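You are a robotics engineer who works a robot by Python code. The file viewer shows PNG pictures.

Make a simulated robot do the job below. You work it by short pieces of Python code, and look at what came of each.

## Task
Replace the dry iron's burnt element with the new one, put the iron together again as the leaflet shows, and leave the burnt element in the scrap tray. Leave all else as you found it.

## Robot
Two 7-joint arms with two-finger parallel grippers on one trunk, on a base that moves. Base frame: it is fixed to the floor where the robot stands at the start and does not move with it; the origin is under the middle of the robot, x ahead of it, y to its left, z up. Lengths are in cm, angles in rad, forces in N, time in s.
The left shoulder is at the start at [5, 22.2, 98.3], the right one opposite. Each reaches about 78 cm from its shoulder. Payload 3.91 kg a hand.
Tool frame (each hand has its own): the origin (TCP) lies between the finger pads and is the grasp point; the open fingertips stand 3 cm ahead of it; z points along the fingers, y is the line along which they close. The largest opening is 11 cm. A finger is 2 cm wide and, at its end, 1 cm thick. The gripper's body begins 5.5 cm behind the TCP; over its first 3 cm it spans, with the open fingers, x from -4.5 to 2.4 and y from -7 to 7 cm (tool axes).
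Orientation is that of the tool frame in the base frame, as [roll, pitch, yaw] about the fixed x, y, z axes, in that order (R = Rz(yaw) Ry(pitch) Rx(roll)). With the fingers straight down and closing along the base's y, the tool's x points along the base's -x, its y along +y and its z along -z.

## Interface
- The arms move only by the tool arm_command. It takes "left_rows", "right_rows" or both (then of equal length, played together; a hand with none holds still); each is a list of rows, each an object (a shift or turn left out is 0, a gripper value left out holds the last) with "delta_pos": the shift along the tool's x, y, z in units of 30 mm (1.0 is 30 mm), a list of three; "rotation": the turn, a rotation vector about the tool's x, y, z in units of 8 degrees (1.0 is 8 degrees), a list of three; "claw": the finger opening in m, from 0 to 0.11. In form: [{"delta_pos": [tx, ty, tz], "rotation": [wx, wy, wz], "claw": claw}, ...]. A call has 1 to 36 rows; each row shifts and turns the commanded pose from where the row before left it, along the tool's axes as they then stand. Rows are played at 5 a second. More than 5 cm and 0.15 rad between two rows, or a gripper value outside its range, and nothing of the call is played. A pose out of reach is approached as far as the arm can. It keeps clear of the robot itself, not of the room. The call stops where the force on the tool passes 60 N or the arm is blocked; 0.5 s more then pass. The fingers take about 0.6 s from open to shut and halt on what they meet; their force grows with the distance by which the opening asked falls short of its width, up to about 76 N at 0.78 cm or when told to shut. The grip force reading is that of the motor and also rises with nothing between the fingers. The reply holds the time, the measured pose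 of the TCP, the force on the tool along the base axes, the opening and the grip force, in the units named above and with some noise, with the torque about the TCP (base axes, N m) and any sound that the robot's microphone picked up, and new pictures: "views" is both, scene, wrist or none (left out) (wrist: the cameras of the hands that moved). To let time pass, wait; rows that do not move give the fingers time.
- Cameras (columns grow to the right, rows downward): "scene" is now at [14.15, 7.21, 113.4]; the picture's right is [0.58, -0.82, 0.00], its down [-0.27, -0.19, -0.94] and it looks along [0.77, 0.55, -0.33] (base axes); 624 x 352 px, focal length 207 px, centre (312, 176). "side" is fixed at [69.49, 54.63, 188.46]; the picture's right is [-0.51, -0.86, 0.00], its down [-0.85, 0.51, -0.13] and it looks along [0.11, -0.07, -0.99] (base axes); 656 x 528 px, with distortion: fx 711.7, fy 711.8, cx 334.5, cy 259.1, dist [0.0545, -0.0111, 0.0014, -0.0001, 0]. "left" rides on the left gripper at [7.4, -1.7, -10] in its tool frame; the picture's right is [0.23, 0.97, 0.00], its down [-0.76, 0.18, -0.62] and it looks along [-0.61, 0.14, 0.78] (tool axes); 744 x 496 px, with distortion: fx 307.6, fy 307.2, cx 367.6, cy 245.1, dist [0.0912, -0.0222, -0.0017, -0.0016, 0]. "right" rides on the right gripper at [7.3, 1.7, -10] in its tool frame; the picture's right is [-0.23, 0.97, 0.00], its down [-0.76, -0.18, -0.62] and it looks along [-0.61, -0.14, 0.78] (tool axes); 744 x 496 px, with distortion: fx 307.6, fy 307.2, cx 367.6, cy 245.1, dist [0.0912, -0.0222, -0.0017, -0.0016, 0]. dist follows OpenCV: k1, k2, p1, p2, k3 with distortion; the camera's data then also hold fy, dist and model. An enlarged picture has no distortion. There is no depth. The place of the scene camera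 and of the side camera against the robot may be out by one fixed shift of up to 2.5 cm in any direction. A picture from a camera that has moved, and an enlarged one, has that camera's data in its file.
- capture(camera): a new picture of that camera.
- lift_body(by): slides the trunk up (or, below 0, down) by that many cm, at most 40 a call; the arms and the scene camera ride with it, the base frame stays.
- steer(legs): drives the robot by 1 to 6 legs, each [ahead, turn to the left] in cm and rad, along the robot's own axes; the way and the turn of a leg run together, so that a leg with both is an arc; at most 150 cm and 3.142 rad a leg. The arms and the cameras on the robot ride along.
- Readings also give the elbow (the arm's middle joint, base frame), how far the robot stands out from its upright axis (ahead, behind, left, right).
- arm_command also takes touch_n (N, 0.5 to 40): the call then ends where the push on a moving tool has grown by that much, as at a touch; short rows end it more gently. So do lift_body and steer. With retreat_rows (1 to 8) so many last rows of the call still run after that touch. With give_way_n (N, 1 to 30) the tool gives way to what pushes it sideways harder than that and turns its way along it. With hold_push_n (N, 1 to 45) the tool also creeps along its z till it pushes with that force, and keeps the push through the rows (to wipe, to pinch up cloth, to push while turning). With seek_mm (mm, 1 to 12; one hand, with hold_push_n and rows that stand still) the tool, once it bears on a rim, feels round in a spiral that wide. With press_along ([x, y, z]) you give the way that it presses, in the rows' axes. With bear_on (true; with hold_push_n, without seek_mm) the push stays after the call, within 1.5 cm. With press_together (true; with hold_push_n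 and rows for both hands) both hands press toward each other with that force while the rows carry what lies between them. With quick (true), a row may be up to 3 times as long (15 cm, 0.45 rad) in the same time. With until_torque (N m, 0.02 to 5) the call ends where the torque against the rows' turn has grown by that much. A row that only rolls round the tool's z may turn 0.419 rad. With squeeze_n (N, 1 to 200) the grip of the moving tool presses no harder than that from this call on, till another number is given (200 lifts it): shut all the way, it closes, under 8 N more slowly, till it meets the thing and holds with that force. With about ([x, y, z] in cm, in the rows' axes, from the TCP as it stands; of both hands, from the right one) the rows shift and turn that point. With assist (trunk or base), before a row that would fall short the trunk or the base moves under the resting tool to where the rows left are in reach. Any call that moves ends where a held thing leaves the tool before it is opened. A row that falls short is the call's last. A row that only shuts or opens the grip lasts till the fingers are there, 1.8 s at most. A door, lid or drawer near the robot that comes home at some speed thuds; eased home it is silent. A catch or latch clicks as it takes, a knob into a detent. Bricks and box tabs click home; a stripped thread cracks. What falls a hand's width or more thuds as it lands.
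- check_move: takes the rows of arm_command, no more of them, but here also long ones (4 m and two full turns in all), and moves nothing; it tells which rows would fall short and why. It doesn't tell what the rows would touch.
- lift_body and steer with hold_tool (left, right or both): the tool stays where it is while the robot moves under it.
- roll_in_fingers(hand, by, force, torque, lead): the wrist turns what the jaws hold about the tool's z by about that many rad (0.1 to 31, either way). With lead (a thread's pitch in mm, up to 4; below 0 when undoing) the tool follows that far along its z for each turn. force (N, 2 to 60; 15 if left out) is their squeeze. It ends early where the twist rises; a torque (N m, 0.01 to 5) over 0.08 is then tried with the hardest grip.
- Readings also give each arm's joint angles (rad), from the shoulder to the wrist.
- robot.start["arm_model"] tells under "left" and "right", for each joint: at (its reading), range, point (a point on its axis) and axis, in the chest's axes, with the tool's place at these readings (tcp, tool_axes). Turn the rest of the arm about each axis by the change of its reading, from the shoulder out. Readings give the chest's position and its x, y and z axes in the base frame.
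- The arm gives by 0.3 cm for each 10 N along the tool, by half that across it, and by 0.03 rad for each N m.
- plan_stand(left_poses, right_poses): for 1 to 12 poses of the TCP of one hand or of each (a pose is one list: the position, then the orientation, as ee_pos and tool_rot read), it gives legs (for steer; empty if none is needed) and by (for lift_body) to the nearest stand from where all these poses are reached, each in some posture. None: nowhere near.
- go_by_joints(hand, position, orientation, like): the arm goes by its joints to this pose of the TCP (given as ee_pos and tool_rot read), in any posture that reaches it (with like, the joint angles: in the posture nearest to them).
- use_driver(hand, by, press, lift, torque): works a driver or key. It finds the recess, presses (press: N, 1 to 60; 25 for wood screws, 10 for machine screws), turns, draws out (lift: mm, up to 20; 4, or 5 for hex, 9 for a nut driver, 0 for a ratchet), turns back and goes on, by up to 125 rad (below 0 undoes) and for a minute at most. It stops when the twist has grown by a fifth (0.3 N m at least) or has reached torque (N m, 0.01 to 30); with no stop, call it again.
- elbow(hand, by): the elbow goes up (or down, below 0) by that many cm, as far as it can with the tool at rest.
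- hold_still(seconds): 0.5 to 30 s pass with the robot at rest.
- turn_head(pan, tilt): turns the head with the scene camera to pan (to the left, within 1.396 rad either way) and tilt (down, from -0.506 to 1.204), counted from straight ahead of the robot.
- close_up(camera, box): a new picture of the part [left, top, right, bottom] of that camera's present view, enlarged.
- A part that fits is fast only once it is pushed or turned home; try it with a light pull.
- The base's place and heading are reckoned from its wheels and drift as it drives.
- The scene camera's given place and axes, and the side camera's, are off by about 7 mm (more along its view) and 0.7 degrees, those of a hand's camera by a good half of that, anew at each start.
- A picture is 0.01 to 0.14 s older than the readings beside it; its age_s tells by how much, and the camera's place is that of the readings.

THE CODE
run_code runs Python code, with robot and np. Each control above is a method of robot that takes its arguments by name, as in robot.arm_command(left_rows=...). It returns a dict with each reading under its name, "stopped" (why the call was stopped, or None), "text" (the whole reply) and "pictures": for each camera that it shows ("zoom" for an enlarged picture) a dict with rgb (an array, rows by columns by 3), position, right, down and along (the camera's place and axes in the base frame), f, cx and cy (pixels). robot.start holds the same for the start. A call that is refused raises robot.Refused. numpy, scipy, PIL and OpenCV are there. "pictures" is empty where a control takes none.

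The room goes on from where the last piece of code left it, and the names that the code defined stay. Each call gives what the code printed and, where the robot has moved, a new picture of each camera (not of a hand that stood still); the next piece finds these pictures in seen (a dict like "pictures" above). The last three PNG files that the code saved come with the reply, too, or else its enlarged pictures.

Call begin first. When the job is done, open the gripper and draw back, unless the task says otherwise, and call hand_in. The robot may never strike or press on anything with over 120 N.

Request:
begin()

```text
The code runs in /workdir/runs/start0.
clock: 0.0
left_ee_pos: [28.88, 36.56, 95.48]
left_tool_rot: [3.141, 0.0, -3.141]
left_force: [0.3, -0.3, -0.2]
left_torque: [-0.05, 0.01, -0.01]
left_width: 11.02
left_grip_force: 0.1
left_joint angles: [0.307, 1.939, 0.094, 2.119, 2.093, -1.723, 0.546]
left_elbow: [3.85, 50.11, 109.22]
right_ee_pos: [39.92, 5.48, 101.27]
right_tool_rot: [-3.141, 0.003, -3.141]
right_force: [0.3, 0.0, 0.4]
right_torque: [0.01, -0.02, -0.01]
right_width: 10.98
right_grip_force: 0.0
right_joint angles: [1.901, -0.01, -1.237, 1.26, -1.337, 1.972, -1.768]
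right_elbow: [33.13, -19.61, 108.3]
trunk travel left (down, up): [-22.5, 25.7]
robot x, y, heading: [-0.07, 0.03, 0.0]
stands out: [44.5, 29.3, 57.1, 29.3]
chest position: [-0.07, 0.03, 98.33]
chest axes: [[1.0, 0.0, 0.0], [0.0, 1.0, 0.0], [0.0, 0.0, 1.0]]
head pan, tilt: [0.618, 0.34]
at 0 s; pictures: scene, right, left, side
```

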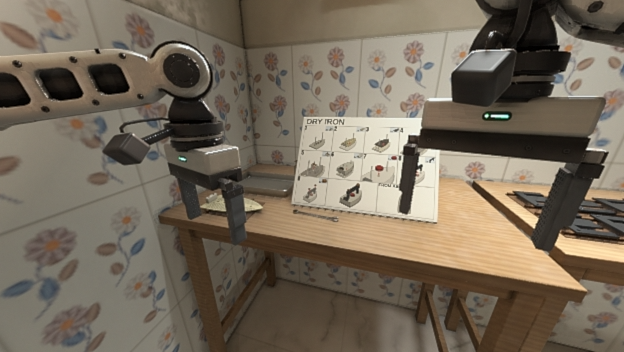

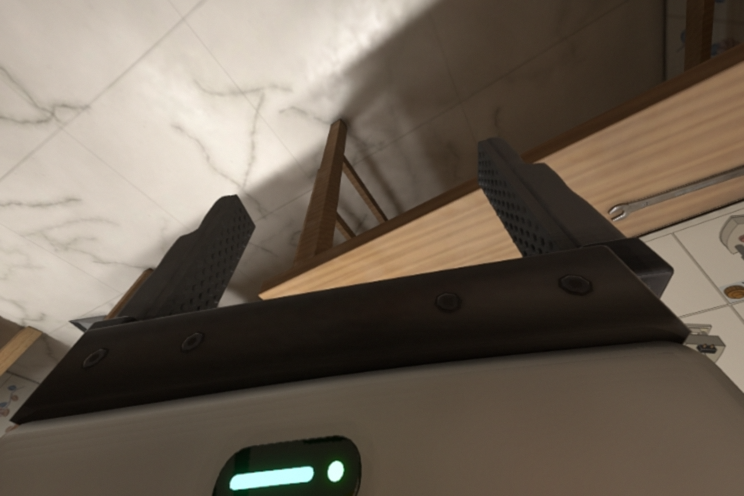

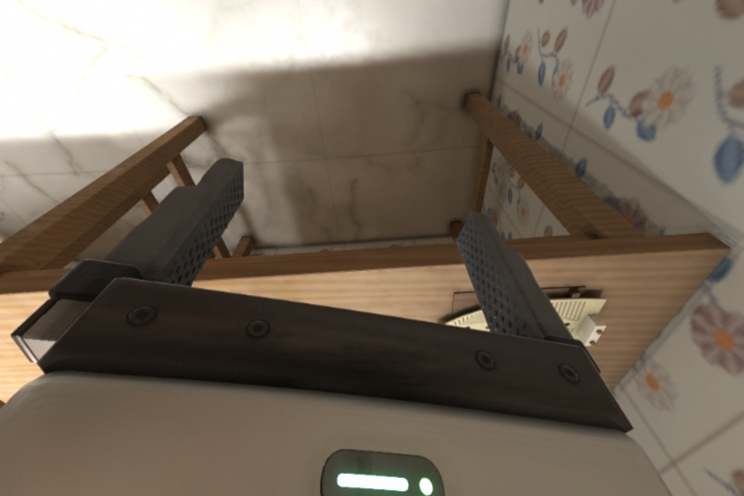

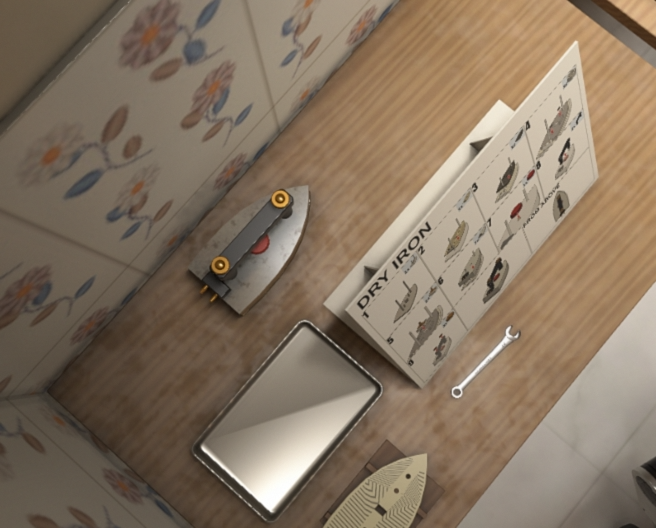

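```python
from PIL import Image
import cv2, time
print(robot.start.keys())
print(robot.start["arm_model"])
def save(p,name):
    Image.fromarray(p['rgb']).save(name)
r=robot.close_up(camera="scene", box=[285,110,445,230])
print(r['text'])
save(r['pictures']['zoom'],'a.png')
r=robot.close_up(camera="side", box=[170,160,340,330])
save(r['pictures']['zoom'],'b.png')
print(r['pictures']['zoom']['rgb'].shape)
r=robot.close_up(camera="side", box=[320,30,620,400])
save(r['pictures']['zoom'],'c.png')
```

```text
dict_keys(['stopped', 'text', 'clock', 'left_ee_pos', 'left_tool_rot', 'left_force', 'left_torque', 'left_width', 'left_grip_force', 'left_joint angles', 'left_elbow', 'right_ee_pos', 'right_tool_rot', 'right_force', 'right_torque', 'right_width', 'right_grip_force', 'right_joint angles', 'right_elbow', 'trunk travel left (down, up)', 'robot x, y, heading', 'stands out', 'chest position', 'chest axes', 'head pan, tilt', 'pictures', 'arm_model'])
{'left': {'at': [0.30683, 1.93889, 0.09495, 2.11796, 2.09317, -1.72177, 0.54716], 'range': [[-1.15192, 2.96706], [-0.40143, 2.56563], [-2.56563, 2.56563], [0.03491, 2.51327], [-2.86234, 2.86234], [-2.00713, 2.00713], [-3.00197, 3.00197]], 'point': [[5.0, 15.78, 0.0], [5.0, 22.22, 0.0], [4.03, 30.55, 3.06], [3.61, 49.92, 10.98], [12.17, 46.74, 13.35], [28.7, 36.66, 16.29], [28.7, 36.66, 10.79]], 'axis': [[0.0, -1.0, 0.0], [0.9533, 0.0, 0.302], [0.1086, -0.933, -0.343], [0.3709, 0.3581, -0.8568], [-0.8441, 0.5146, -0.1503], [-0.5206, -0.8538, 0.0], [0.0001, -0.0001, 1.0]], 'slides': [False, False, False, False, False, False, False], 'tcp': [28.69, 36.66, -2.71], 'tool_axes': [[-1.0, 0.0004, 0.0001], [0.0004, 1.0, 0.0001], [-0.0001, 0.0001, -1.0]]}, 'right': {'at': [1.90031, -0.00995, -1.23814, 1.26048, -1.3364, 1.97205, -1.76784],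 'range': [[-1.15192, 2.96706], [-0.40143, 2.56563], [-2.56563, 2.56563], [0.03491, 2.51327], [-2.86234, 2.86234], [-2.00713, 2.00713], [-3.00197, 3.00197]], 'point': [[5.0, -15.78, 0.0], [5.0, -22.22, 0.0], [13.45, -22.14, 2.89], [32.93, -20.04, 10.24], [36.46, -12.27, 14.27], [39.98, 5.41, 21.91], [39.98, 5.41, 16.41]], 'axis': [[0.0, -1.0, 0.0], [0.3237, 0.0, -0.9462], [0.9461, 0.0099, 0.3236], [-0.3028, -0.3266, 0.8953], [0.1798, 0.903, 0.3902], [-0.9807, 0.1957, -0.001], [0.0009, -0.0005, -1.0]], 'slides': [False, False, False, False, False, False, False], 'tcp': [39.99, 5.4, 2.91], 'tool_axes': [[-1.0, -0.0001, -0.0009], [-0.0001, 1.0, -0.0005], [0.0009, -0.0005, -1.0]]}}
2.93 times; it has an f, cx and cy of its own
(527, 656, 3)
at 0 s; pictures: a.png, b.png, c.png
```

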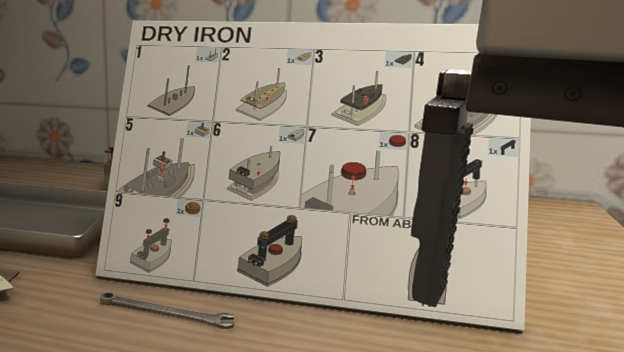

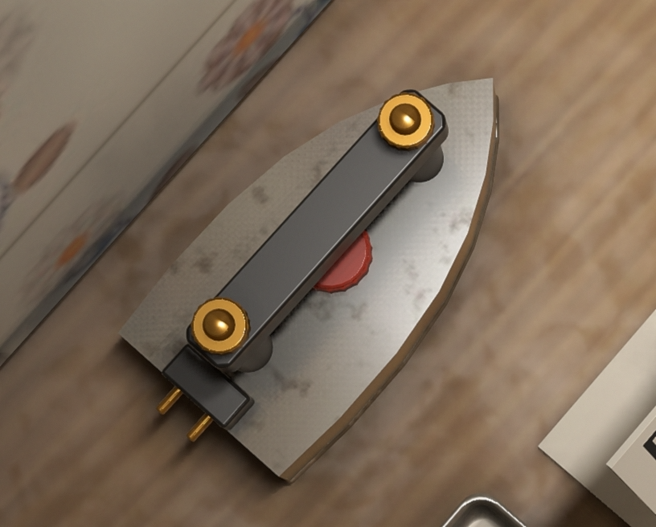

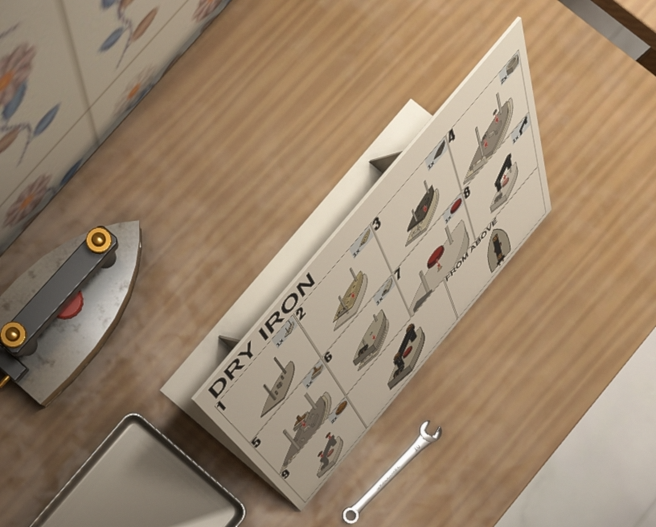

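```python
for i,b in enumerate([[298,120,358,160],[345,120,405,160],[295,145,355,185]]):
    r=robot.close_up(camera="scene", box=b)
    save(r['pictures']['zoom'],f'z{i}.png')
```

```text
at 0 s; pictures: z0.png, z1.png, z2.png
```

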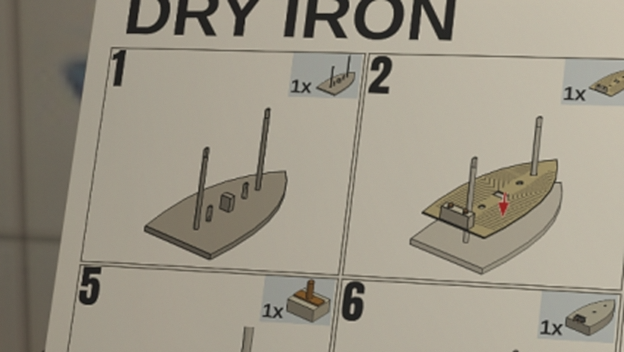

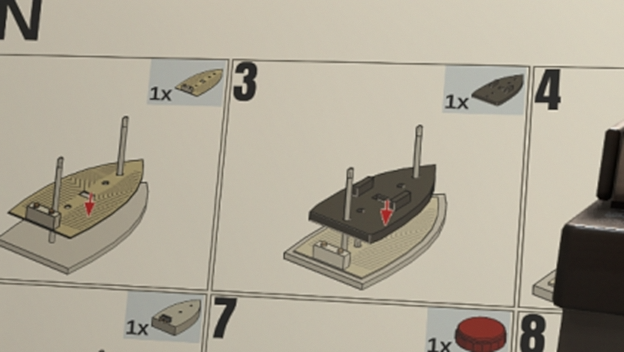

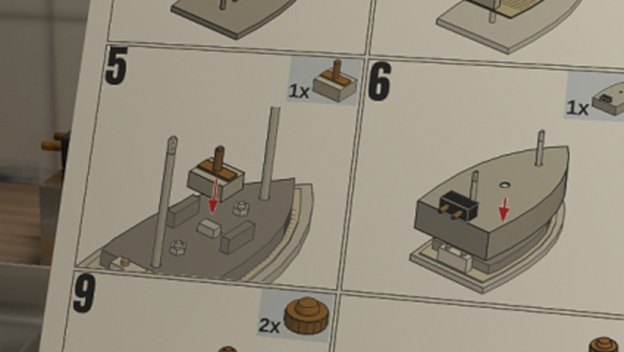

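```python
from scipy.spatial.transform import Rotation as Rot
np.set_printoptions(precision=2, suppress=True, linewidth=160)
S={'last':robot.start}
def upd(r):
    if 'left_ee_pos' in r or 'right_ee_pos' in r:
        S['last']={**S['last'],**r}
    return r
def rpy2R(rpy): return Rot.from_euler('xyz',rpy).as_matrix()
def R2rpy(R): return Rot.from_matrix(R).as_euler('xyz')
def pose(h):
    r=S['last']; return np.array(r[h+'_ee_pos'],float), rpy2R(r[h+'_tool_rot'])
def Rz(a): return Rot.from_euler('z',a).as_matrix()
RD=np.diag([-1.,1.,-1.])
def mkrows(p0,R0,p1,R1,step=2.5,rstep=0.12,claw=None,n=None):
    p0=np.array(p0,float);p1=np.array(p1,float)
    rv=Rot.from_matrix(R0.T@R1).as_rotvec()
    if n is None:
        n=max(1,int(np.ceil(max(np.linalg.norm(p1-p0)/step,np.linalg.norm(rv)/rstep))))
    rows=[];R=R0.copy()
    for i in range(n):
        d=R.T@((p1-p0)/n)
        row={'delta_pos':list(map(float,d/3.0)),'rotation':list(map(float,np.degrees(rv/n)/8))}
        if claw is not None: row['claw']=claw
        rows.append(row)
        R=R@Rot.from_rotvec(rv/n).as_matrix()
    return rows
def brief(r,h):
    print(h,'pos',np.array(r[h+'_ee_pos']),'rot',np.round(r[h+'_tool_rot'],3).tolist(),'F',r[h+'_force'],'T',r[h+'_torque'],'w',r[h+'_width'],'g',r[h+'_grip_force'],'stop',r['stopped'],'t',r['clock'])
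p,R=pose('right')
rows=mkrows(p,R,[32,-22,104],R)
print(robot.check_move(right_rows=rows)['text'])
r=upd(robot.arm_command(right_rows=rows))
print(r['text'])
r=robot.close_up(camera="scene", box=[285,110,445,230])
save(r['pictures']['zoom'],'a.png')
r=robot.close_up(camera="scene", box=[380,120,445,160])
save(r['pictures']['zoom'],'b.png')
r=robot.close_up(camera="scene", box=[355,150,445,225])
save(r['pictures']['zoom'],'c.png')
```

```text
every row is in reach
clock: 2.9
left_ee_pos: [28.89, 36.57, 95.48]
left_tool_rot: [3.141, 0.0, -3.141]
left_force: [-0.3, 0.9, 0.1]
left_torque: [-0.03, -0.03, 0.0]
left_width: 11.02
left_grip_force: 0.0
left_joint angles: [0.307, 1.939, 0.096, 2.117, 2.094, -1.723, 0.546]
left_elbow: [3.85, 50.11, 109.22]
right_ee_pos: [32.16, -22.07, 104.05]
right_tool_rot: [3.141, 0.003, -3.141]
right_force: [-0.4, 0.7, -0.4]
right_torque: [-0.03, -0.01, 0.0]
right_width: 10.98
right_grip_force: 0.0
right_joint angles: [2.344, 0.937, -1.613, 1.925, -0.913, 1.932, -2.039]
right_elbow: [18.86, -44.87, 111.65]
right joints allow a turn about the tool's z of: [5.236, -0.873]
trunk travel left (down, up): [-22.5, 25.7]
robot x, y, heading: [-0.07, 0.03, 0.0]
stands out: [36.7, 29.3, 57.1, 51.2]
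chest position: [-0.07, 0.04, 98.3]
chest axes: [[1.0, 0.0, 0.0], [0.0, 1.0, -0.0002], [0.0, 0.0002, 1.0]]
head pan, tilt: [0.618, 0.34]
at 3 s; pictures: scene, right, side, a.png, b.png, c.png
```

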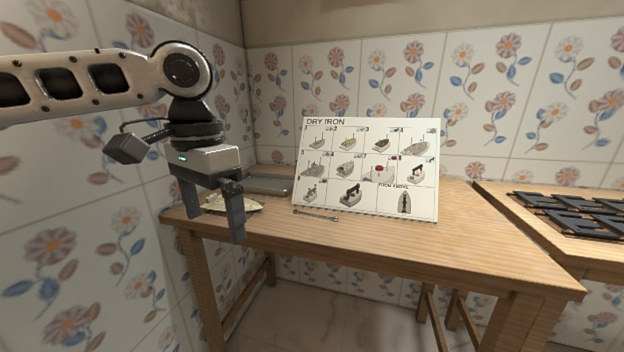

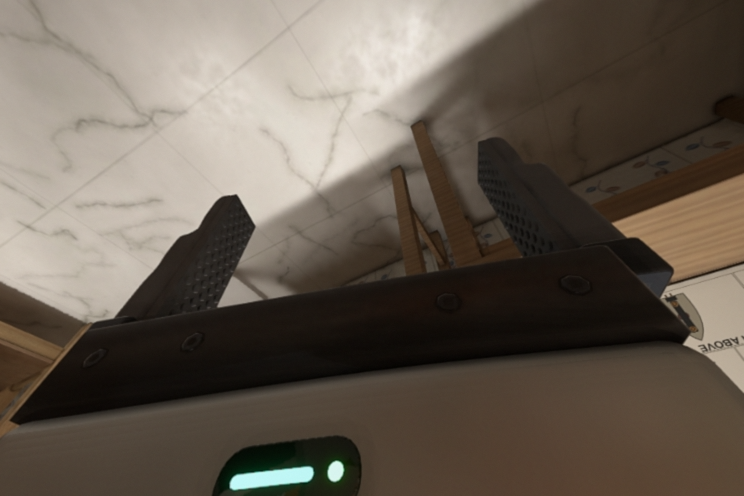

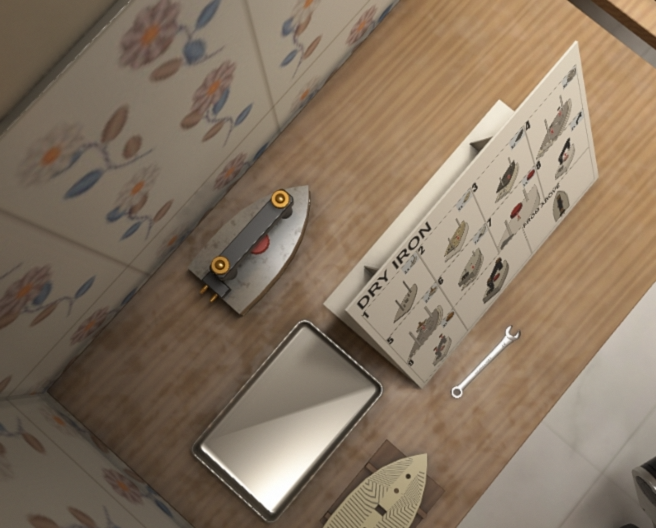

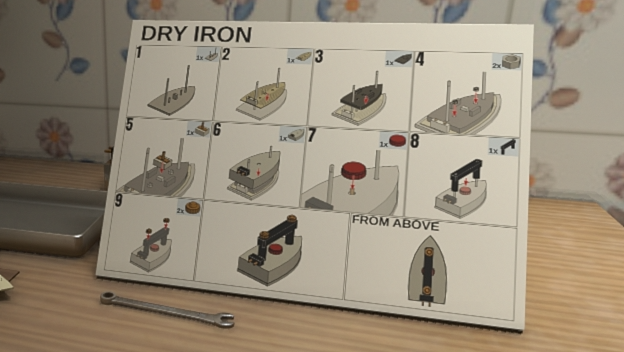

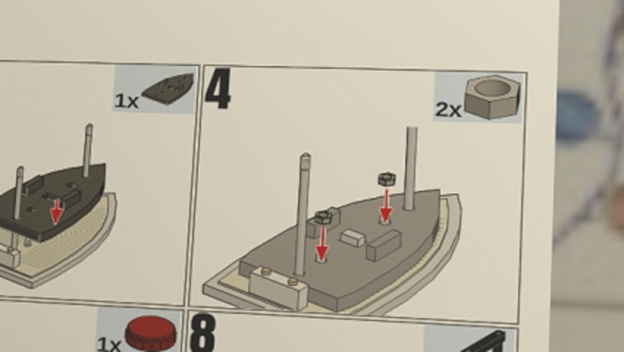

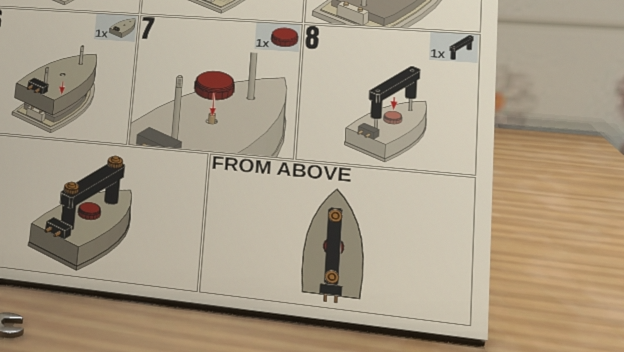

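```python
def camR(c): return np.array([c['right'],c['down'],c['along']],float).T
def Kof(c):
    return np.array([[c['f'],0,c['cx']],[0,c.get('fy',c['f']),c['cy']],[0,0,1.]])
def ray(c,u,v):
    d=c.get('dist',None)
    if d is not None:
        n=cv2.undistortPoints(np.array([[[u,v]]],float),Kof(c),np.array(d,float))[0,0]
    else:
        n=np.array([(u-c['cx'])/c['f'],(v-c['cy'])/c.get('fy',c['f'])])
    w=camR(c)@np.array([n[0],n[1],1.]); return np.array(c['position'],float), w/np.linalg.norm(w)
def onz(c,u,v,z):
    o,d=ray(c,u,v); return o+d*(z-o[2])/d[2]
def tri(*obs):
    A=np.zeros((3,3));b=np.zeros(3);rs=[]
    for c,u,v in obs:
        o,d=ray(c,u,v);M=np.eye(3)-np.outer(d,d);A+=M;b+=M@o;rs.append((o,M))
    x=np.linalg.solve(A,b)
    return x,[round(float(np.linalg.norm(M@(x-o))),2) for o,M in rs]
def proj(c,P):
    P=np.atleast_2d(np.array(P,float))
    q=(P-np.array(c['position']))@camR(c)
    d=c.get('dist',None)
    uv,_=cv2.projectPoints(q,np.zeros(3),np.zeros(3),Kof(c),np.array(d,float) if d is not None else None)
    return uv[:,0]
for k,c in seen.items(): print(k,{a:b for a,b in c.items() if a!='rgb'})
sc,sd=seen['scene'],seen['side']
print('ring',tri((sc,295,211.5),(sd,457,392)))
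print('jaw',tri((sc,335,219),(sd,514,333)))
print('leaf BL',tri((sc,291.5,204),(sd,422,387)))
print('leaf BR',tri((sc,438,223),(sd,598,180)))
print('leaf TL',tri((sc,304,117),(sd,347,314)))
print('leaf TR',tri((sc,441,119),(sd,577,41)))
print('elem tip',tri((sc,263,206),(sd,426,454)))
```

```text
scene {'position': array([ 14.15,   7.23, 113.36]), 'right': array([ 0.58, -0.82,  0.  ]), 'down': array([-0.27, -0.19, -0.94]), 'along': array([ 0.77,  0.55, -0.33]), 'f': 206.9, 'cx': 312.0, 'cy': 176.0, 'age_s': 0.033}
right {'position': array([ 24.65, -20.33, 114.07]), 'right': array([0.23, 0.97, 0.  ]), 'down': array([ 0.76, -0.18,  0.62]), 'along': array([ 0.61, -0.14, -0.78]), 'f': 307.6, 'cx': 367.6, 'cy': 245.1, 'fy': 307.2, 'dist': array([ 0.09, -0.02, -0.  , -0.  ,  0.  ]), 'model': 'radial', 'age_s': 0.029}
left {'position': array([ 21.4 ,  34.92, 105.47]), 'right': array([-0.23,  0.97, -0.  ]), 'down': array([0.76, 0.18, 0.62]), 'along': array([ 0.61,  0.14, -0.78]), 'f': 307.6, 'cx': 367.6, 'cy': 245.1, 'fy': 307.2, 'dist': array([ 0.09, -0.02, -0.  , -0.  ,  0.  ]), 'model': 'radial', 'age_s': 0.044}
side {'position': array([ 69.49,  54.63, 188.46]), 'right': array([-0.51, -0.86,  0.  ]), 'down': array([-0.85,  0.51, -0.13]), 'along': array([ 0.11, -0.07, -0.99]), 'f': 711.7, 'cx': 334.5, 'cy': 259.1, 'fy': 711.8, 'dist': array([ 0.05, -0.01,  0.  , -0.  ,  0.  ]), 'model': 'radial', 'age_s': 0.05}
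ring (array([55.57, 42.35, 83.08]), [0.36, 0.36])
jaw (array([58.6 , 30.65, 83.17]), [0.3, 0.3])
leaf BL (array([58.72, 46.37, 83.03]), [0.41, 0.41])
leaf BR (array([71.63,  7.47, 83.65]), [0.05, 0.05])
leaf TL (array([ 72.39,  51.45, 108.79]), [0.4, 0.4])
leaf TR (array([ 86.1 ,  12.32, 109.11]), [0.37, 0.37])
elem tip (array([50.75, 50.78, 84.38]), [0.26, 0.26])
at 3 s; pictures: none, as the robot has not moved
```

```python
def ortho(c,z,x0,x1,y0,y1,s=8,grid=10,name=None,T=None):
    # picture: up = +x, left = +y
    H=int((x1-x0)*s);W=int((y1-y0)*s)
    xs=x1-(np.arange(H)+.5)/s; ys=y1-(np.arange(W)+.5)/s
    X,Y=np.meshgrid(xs,ys,indexing='ij')
    P=np.stack([X.ravel(),Y.ravel(),np.full(X.size,z)],1)
    if T is not None: P=T(P)
    q=(P-np.array(c['position']))@camR(c)
    xn=q[:,0]/q[:,2];yn=q[:,1]/q[:,2]
    d=c.get('dist',None)
    if d is not None:
        r2=xn*xn+yn*yn;k=1+d[0]*r2+d[1]*r2*r2+d[4]*r2**3
        xd=xn*k+2*d[2]*xn*yn+d[3]*(r2+2*xn*xn);yd=yn*k+d[2]*(r2+2*yn*yn)+2*d[3]*xn*yn
        bad=r2>3
    else: xd,yd=xn,yn;bad=np.zeros(len(xn),bool)
    u=xd*c['f']+c['cx'];v=yd*c.get('fy',c['f'])+c['cy']
    bad|=q[:,2]<=0;u[bad]=-10
    im=cv2.remap(c['rgb'],u.reshape(H,W).astype(np.float32),v.reshape(H,W).astype(np.float32),cv2.INTER_CUBIC)
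    im=np.ascontiguousarray(im)
    if grid:
        ov=im.copy()
        for x in np.arange(np.ceil(x0/grid)*grid,x1,grid):
            y=int((x1-x)*s);cv2.line(ov,(0,y),(W,y),(0,255,255),1);cv2.putText(im,f'{x:g}',(2,y-2),0,0.4,(0,255,255),1);cv2.putText(ov,f'{x:g}',(2,y-2),0,0.4,(0,255,255),1)
        for yy in np.arange(np.ceil(y0/grid)*grid,y1,grid):
            x=int((y1-yy)*s);cv2.line(ov,(x,0),(x,H),(0,255,255),1);cv2.putText(im,f'{yy:g}',(x+2,12),0,0.4,(0,255,255),1);cv2.putText(ov,f'{yy:g}',(x+2,12),0,0.4,(0,255,255),1)
        im=cv2.addWeighted(im,0.65,ov,0.35,0)
    if name: Image.fromarray(im).save(name)
    return im
ortho(sd,83,20,140,-30,100,s=7,name='a.png');
for n,uv in dict(wallcorner=(48,392),wall2=(398,5),wall3=(190,527),edge1=(458,527),edge2=(655,283),side1=(570,0),side2=(655,65),irontip=(309,186),ironBL=(189,271),ironBR=(241,314)).items():
    print(n,onz(sd,*uv,83))
for n,uv in dict(fl=(160,217),fr=(587,290),br=(470,181)).items(): print(n,onz(sc,*uv,83))
r=upd(robot.turn_head(pan=-0.5,tilt=0.5));save(r['pictures']['scene'],'b.png')
r=upd(robot.turn_head(pan=1.35,tilt=0.6));save(r['pictures']['scene'],'c.png')
r=upd(robot.turn_head(pan=0.4,tilt=0.6))
```

```text
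wallcorner [86.2  92.82 83.  ]
wall2 [110.93  18.4   83.  ]
wall3 [59.36 84.37 83.  ]
edge1 [40.   51.93 83.  ]
edge2 [54.44  8.63 83.  ]
side1 [97.81 -4.85 83.  ]
side2 [ 82.3  -10.14  83.  ]
irontip [93.21 44.99 83.  ]
ironBL [91.19 66.91 83.  ]
ironBR [81.68 63.45 83.  ]
fl [31.   71.71 83.  ]
fr [ 63.55 -15.71  83.  ]
br [116.66   0.29  83.  ]
at 8 s; pictures: scene, side, a.png, b.png, c.png
```

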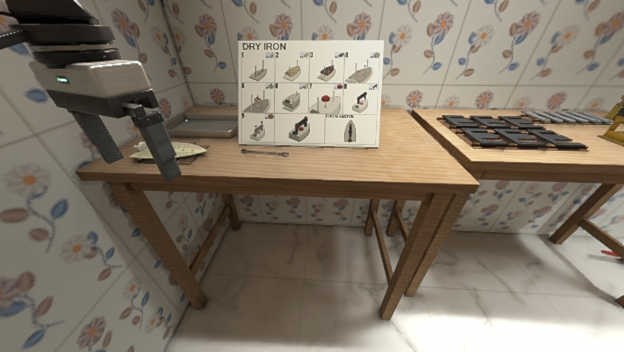

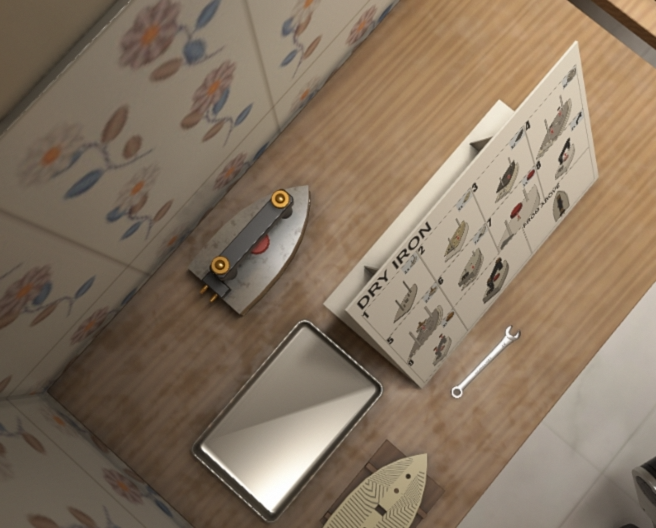

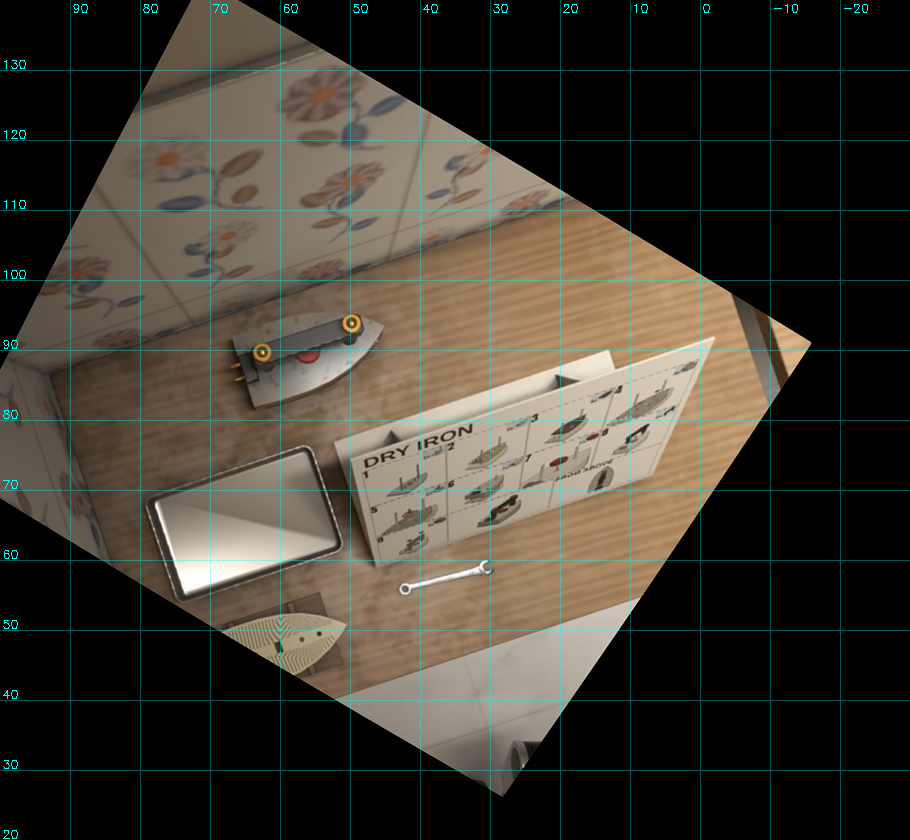

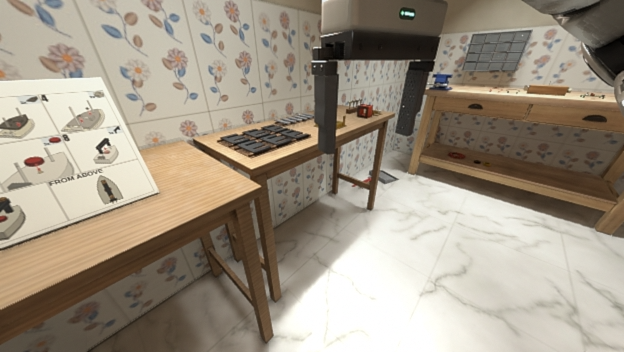

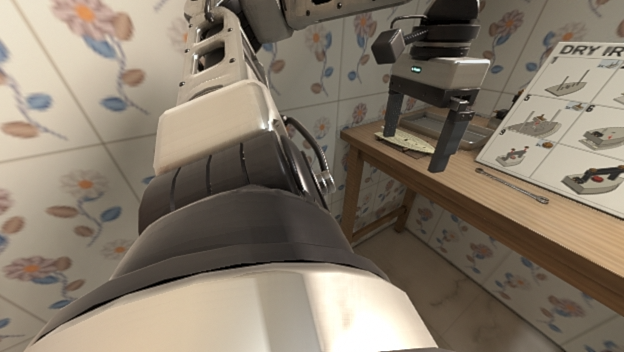

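```python
TH=np.arctan2(14.44,43.3); print(TH)
RT=Rz(TH)
def T2B(p): return np.array(p,float)@RT.T
def B2T(p): return np.array(p,float)@RT
ortho(sd,83,45,125,-45,70,s=8,name='a.png',T=T2B);
r=upd(robot.lift_body(by=20))
p,R=pose('right')
R1=R@Rz(np.pi*0.75)
rows=mkrows(p,R,[35,-35,115],R1,rstep=0.14)
print(robot.check_move(right_rows=rows)['text'])
r=upd(robot.arm_command(right_rows=rows));print(r['text'])
```

```text
0.3218891161250058
every row is in reach
clock: 15.4
left_ee_pos: [28.7, 36.65, 115.65]
left_tool_rot: [3.141, 0.0, -3.141]
left_force: [0.0, 0.4, -0.2]
left_torque: [0.0, 0.02, 0.0]
left_width: 11.02
left_grip_force: 0.0
left_joint angles: [0.309, 1.939, 0.094, 2.117, 2.094, -1.723, 0.546]
left_elbow: [3.37, 50.06, 129.34]
right_ee_pos: [35.01, -34.97, 115.3]
right_tool_rot: [3.141, 0.001, 0.779]
right_force: [-0.4, -0.3, -0.4]
right_torque: [0.01, 0.01, 0.0]
right_width: 10.98
right_grip_force: 0.0
right_joint angles: [2.436, 1.286, -2.011, 1.948, -1.208, 1.855, -0.12]
right_elbow: [12.17, -50.4, 125.59]
right joints allow a turn about the tool's z of: [3.142, -2.793]
trunk travel left (down, up): [-42.5, 5.7]
robot x, y, heading: [-0.07, 0.03, 0.0]
stands out: [44.0, 29.3, 57.1, 56.9]
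chest position: [-0.09, 0.06, 118.24]
chest axes: [[1.0, 0.0, 0.0], [0.0, 1.0, -0.0001], [0.0, 0.0001, 1.0]]
head pan, tilt: [0.398, 0.6]
at 15 s; pictures: scene, right, left, side, a.png
```

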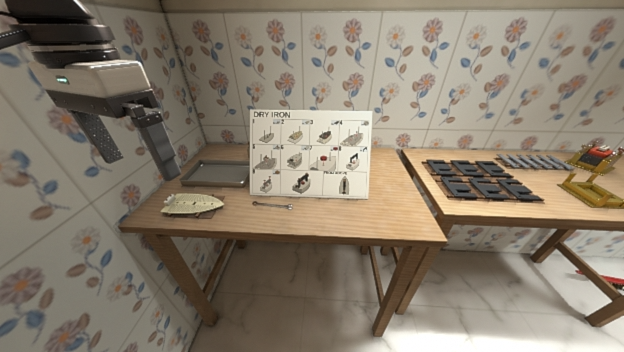

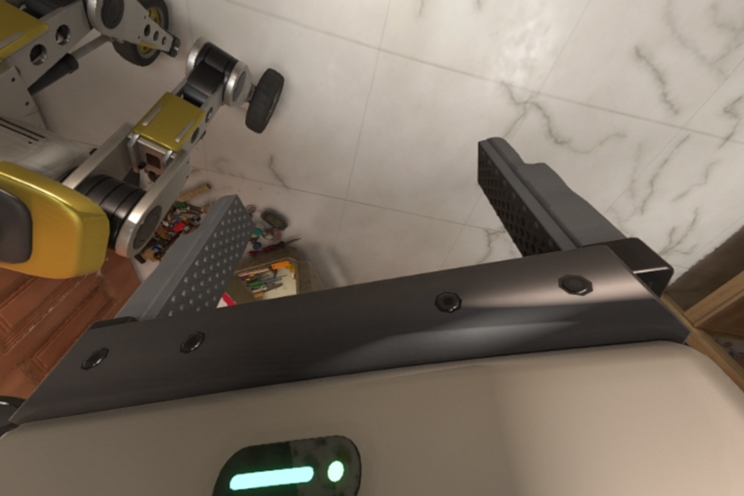

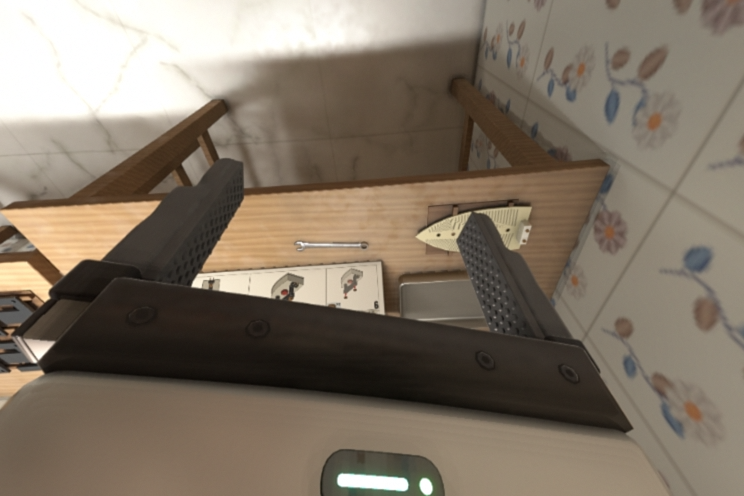

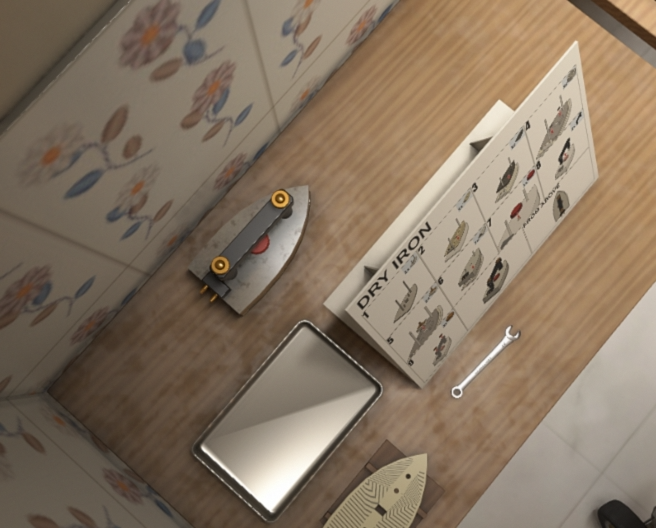

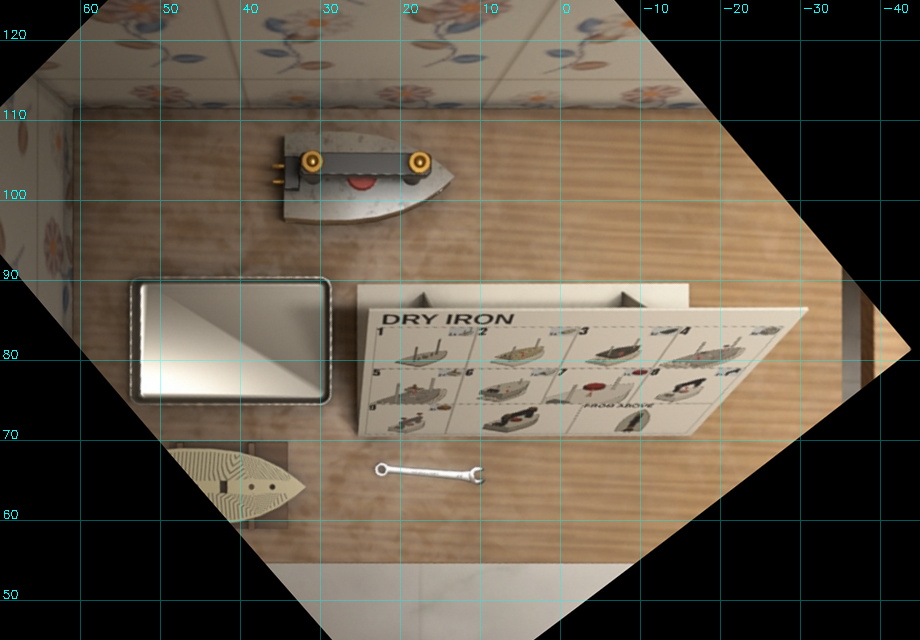

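```python
def mv(h,p1,R1=None,step=2.5,rstep=0.12,claw=None,n=None,quiet=False,**kw):
    p,R=pose(h)
    if R1 is None: R1=R
    rows=mkrows(p,R,p1,R1,step,rstep,claw,n)
    r=None
    for i in range(0,len(rows),36):
        r=upd(robot.arm_command(**{h+'_rows':rows[i:i+36]},**kw))
        if r['stopped']: break
    if not quiet: brief(r,h)
    return r
p,R=pose('right')
# camera looks toward +y, a little backwards
R1=Rz(np.radians(115))@RD
print(robot.check_move(right_rows=mkrows(p,R,[22,-48,100],R1))['text'])
for c in ['right']:
    print(seen[c]['position'],seen[c]['along'])
print(robot.plan_stand(left_poses=[list(T2B([102.6,24.5,93]))+list(R2rpy(RT@Rz(np.pi/2)@RD))])['text'])
print(robot.plan_stand(left_poses=[list(T2B([102.6,24.5,93]))+list(R2rpy(RT@Rz(-np.pi/2)@RD))])['text'])
print(robot.plan_stand(right_poses=[list(T2B([102.6,24.5,93]))+list(R2rpy(RT@Rz(np.pi/2)@RD))])['text'])
print(robot.plan_stand(right_poses=[list(T2B([102.6,24.5,93]))+list(R2rpy(RT@Rz(-np.pi/2)@RD))])['text'])
```

```text
every row is in reach
[ 41.35 -30.95 125.24] [-0.53 -0.33 -0.78]
legs: [[0.0, 0.644], [37.5, 0.0], [0.0, -1.691]]
by: 0.0
legs: [[0.0, 0.644], [37.5, 0.0], [0.0, -1.691]]
by: 0.0
legs: [[0.0, 0.644], [37.5, 0.0], [0.0, 0.927]]
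by: -10.0
legs: [[0.0, 0.644], [37.5, 0.0], [0.0, 0.927]]
by: -10.0
at 15 s; pictures: scene, side
```

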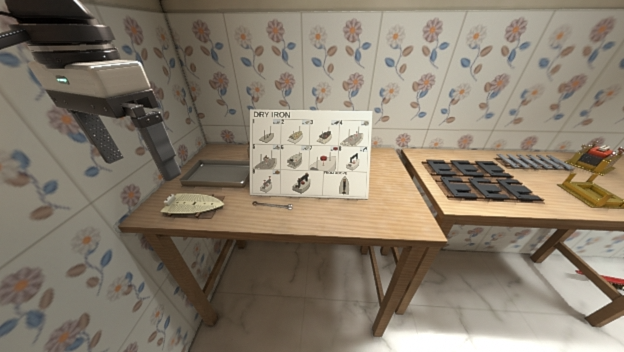

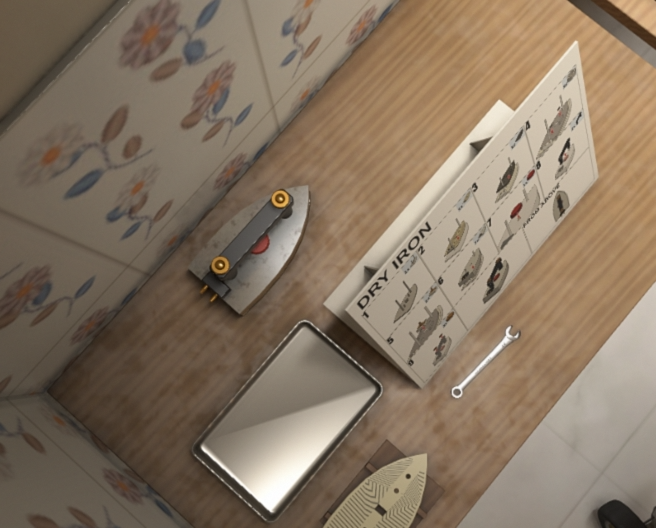

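```python
r=mv('right',[22,-48,105],Rz(np.radians(125))@RD,views='wrist')
c1=r['pictures']['right'];save(c1,'a.png')
r=mv('right',[42,-20,108],Rz(np.radians(170))@RD,views='wrist')
c2=r['pictures']['right']
print(r['text'])
```

```text
right pos [ 22.09 -48.   104.87] rot [-3.141, -0.002, -0.956] F [0.5, 0.2, -0.2] T [0.01, 0.0, -0.02] w 10.98 g 0.1 stop None t 19.1
right pos [ 41.87 -19.93 107.84] rot [3.136, 0.003, -0.175] F [-0.1, 0.2, -0.6] T [0.01, 0.02, -0.01] w 10.98 g 0.0 stop None t 22.3
clock: 22.3
left_ee_pos: [28.72, 36.64, 115.64]
left_tool_rot: [3.141, 0.0, -3.141]
left_force: [-0.1, 0.1, -0.1]
left_torque: [-0.01, -0.03, 0.02]
left_width: 11.02
left_grip_force: 0.0
left_joint angles: [0.305, 1.941, 0.098, 2.115, 2.096, -1.723, 0.546]
left_elbow: [3.49, 50.04, 129.27]
right_ee_pos: [41.87, -19.93, 107.84]
right_tool_rot: [3.136, 0.003, -0.175]
right_force: [-0.1, 0.2, -0.6]
right_torque: [0.01, 0.02, -0.01]
right_width: 10.98
right_grip_force: 0.0
right_joint angles: [1.799, 0.852, -1.569, 1.871, -1.374, 1.696, 1.204]
right_elbow: [25.58, -43.29, 122.91]
right joints allow a turn about the tool's z of: [1.745, -4.189]
trunk travel left (down, up): [-42.5, 5.7]
robot x, y, heading: [-0.07, 0.03, 0.0]
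stands out: [51.5, 29.3, 57.1, 49.4]
chest position: [0.05, -0.12, 118.21]
chest axes: [[1.0, 0.0, 0.0], [0.0, 1.0, 0.0], [0.0, 0.0, 1.0]]
head pan, tilt: [0.398, 0.6]
at 22 s; pictures: scene, right, side, a.png
```

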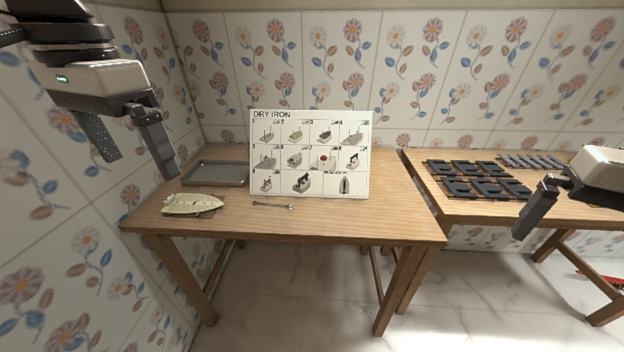

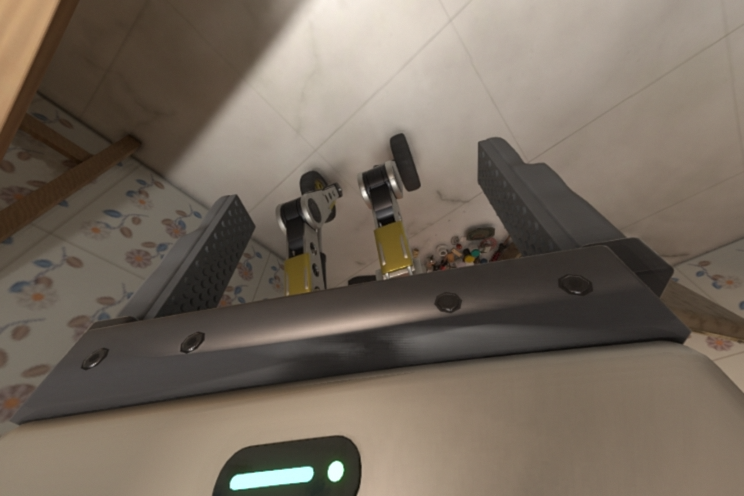

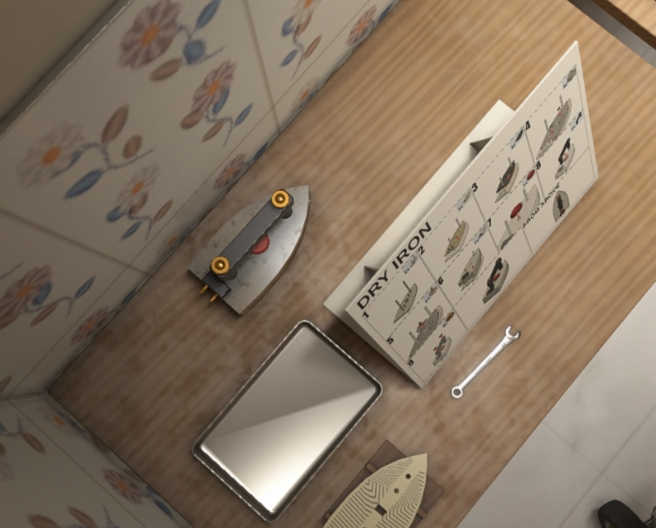

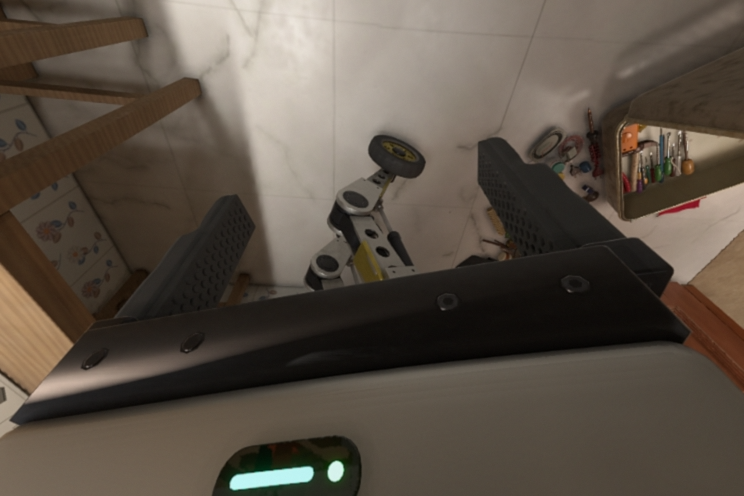

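```python
def Ry(a): return Rot.from_euler('y',a).as_matrix()
def Rx(a): return Rot.from_euler('x',a).as_matrix()
p,R=pose('right')
R1=Rz(np.radians(125))@RD@Ry(np.radians(-50))
print(robot.check_move(right_rows=mkrows(p,R,[25,-40,105],R1))['text'])
r=mv('right',[25,-40,105],R1,views='wrist')
c1=r['pictures']['right'];print(c1['position'],c1['along'])
```

```text
every row is in reach
right pos [ 25.06 -40.23 104.91] rot [-3.136, 0.878, -0.956] F [-0.5, -0.4, -0.8] T [0.02, -0.01, 0.04] w 10.98 g 0.0 stop None t 25.0
[ 30.71 -51.37 105.62] [-0.45  0.89 -0.03]
at 25 s; pictures: scene, right, side
```

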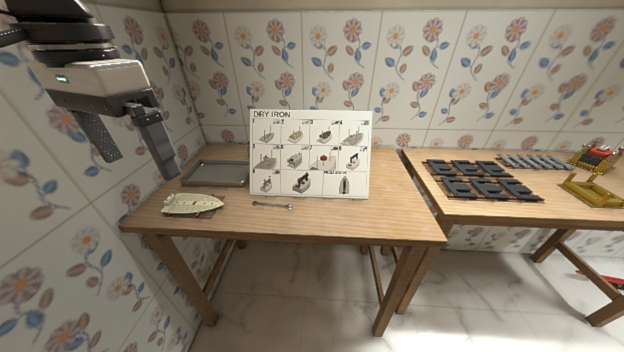

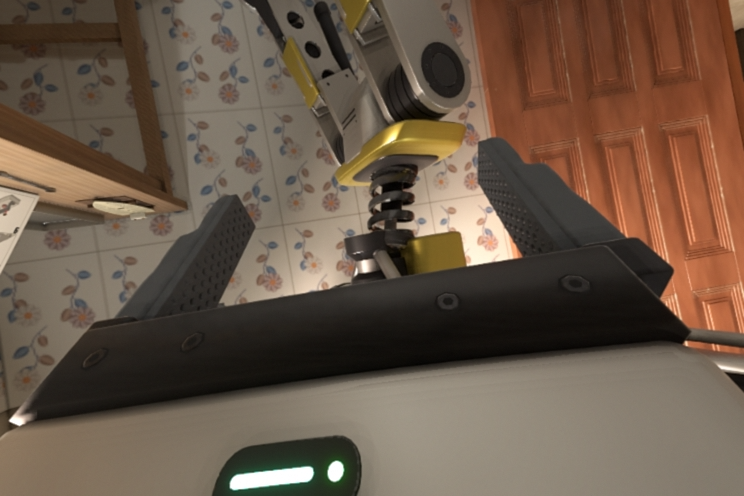

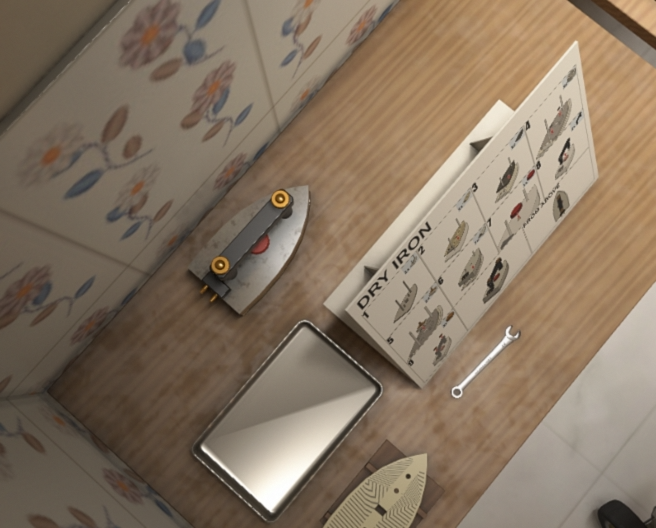

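```python
c=seen['right']
for z in [84,86,88,90]:
    print(z,[onz(c,*uv,z)[:2] for uv in [(335,180),(393,122),(463,125),(392,170)]])
r=mv('right',[30,-28,112],Rz(np.radians(125))@RD)
r=mv('right',[30,-24,116],RD)
r=mv('left',[30,22,117],RD)
print(r['text'])
```

```text
84 [array([-2.12, 25.68]), array([-0.23, -8.01]), array([-16.43,  -7.78]), array([-16.18,  18.59])]
86 [array([ 0.92, 18.56]), array([  2.63, -12.02]), array([-12.07, -11.82]), array([-11.84,  12.12])]
88 [array([ 3.96, 11.43]), array([  5.49, -16.03]), array([ -7.71, -15.85]), array([-7.5 ,  5.64])]
90 [array([6.99, 4.3 ]), array([  8.36, -20.04]), array([ -3.35, -19.88]), array([-3.16, -0.83])]
right pos [ 30.14 -27.84 112.04] rot [-3.141, -0.005, -0.959] F [-0.1, 0.1, -0.4] T [-0.02, -0.04, -0.02] w 10.98 g 0.0 stop None t 27.0
right pos [ 29.88 -25.77 114.21] rot [3.138, -0.004, -2.157] F [0.7, -0.2, -0.2] T [-0.01, 0.04, 0.0] w 10.98 g 0.1 stop None t 30.0
left pos [ 30.05  22.02 117.15] rot [3.139, 0.0, -3.141] F [0.1, 0.5, 0.3] T [0.0, 0.03, -0.02] w 11.02 g 0.1 stop None t 31.7
clock: 31.7
left_ee_pos: [30.05, 22.02, 117.15]
left_tool_rot: [3.139, 0.0, -3.141]
left_force: [0.1, 0.5, 0.3]
left_torque: [0.0, 0.03, -0.02]
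left_width: 11.02
left_grip_force: 0.1
left_joint angles: [-0.155, 2.356, 0.609, 2.176, 2.403, -1.398, 0.843]
left_elbow: [9.82, 42.45, 139.57]
right_ee_pos: [29.87, -25.75, 114.22]
right_tool_rot: [3.138, -0.003, -2.155]
right_force: [-0.4, -0.2, -0.3]
right_torque: [-0.02, 0.02, 0.0]
right_width: 10.98
right_grip_force: 0.1
right_joint angles: [2.943, 0.997, -2.55, 2.231, -0.92, 1.482, 3.014]
right_elbow: [10.0, -46.64, 134.65]
left joints allow a turn about the tool's z of: [4.189, -2.269]
trunk travel left (down, up): [-42.5, 5.7]
robot x, y, heading: [-0.07, 0.03, 0.0]
stands out: [36.4, 29.3, 49.7, 53.9]
chest position: [-0.01, 0.07, 118.27]
chest axes: [[1.0, 0.0, 0.0002], [0.0, 1.0, 0.0], [-0.0002, 0.0, 1.0]]
head pan, tilt: [0.398, 0.6]
at 32 s; pictures: scene, right, left, side
```

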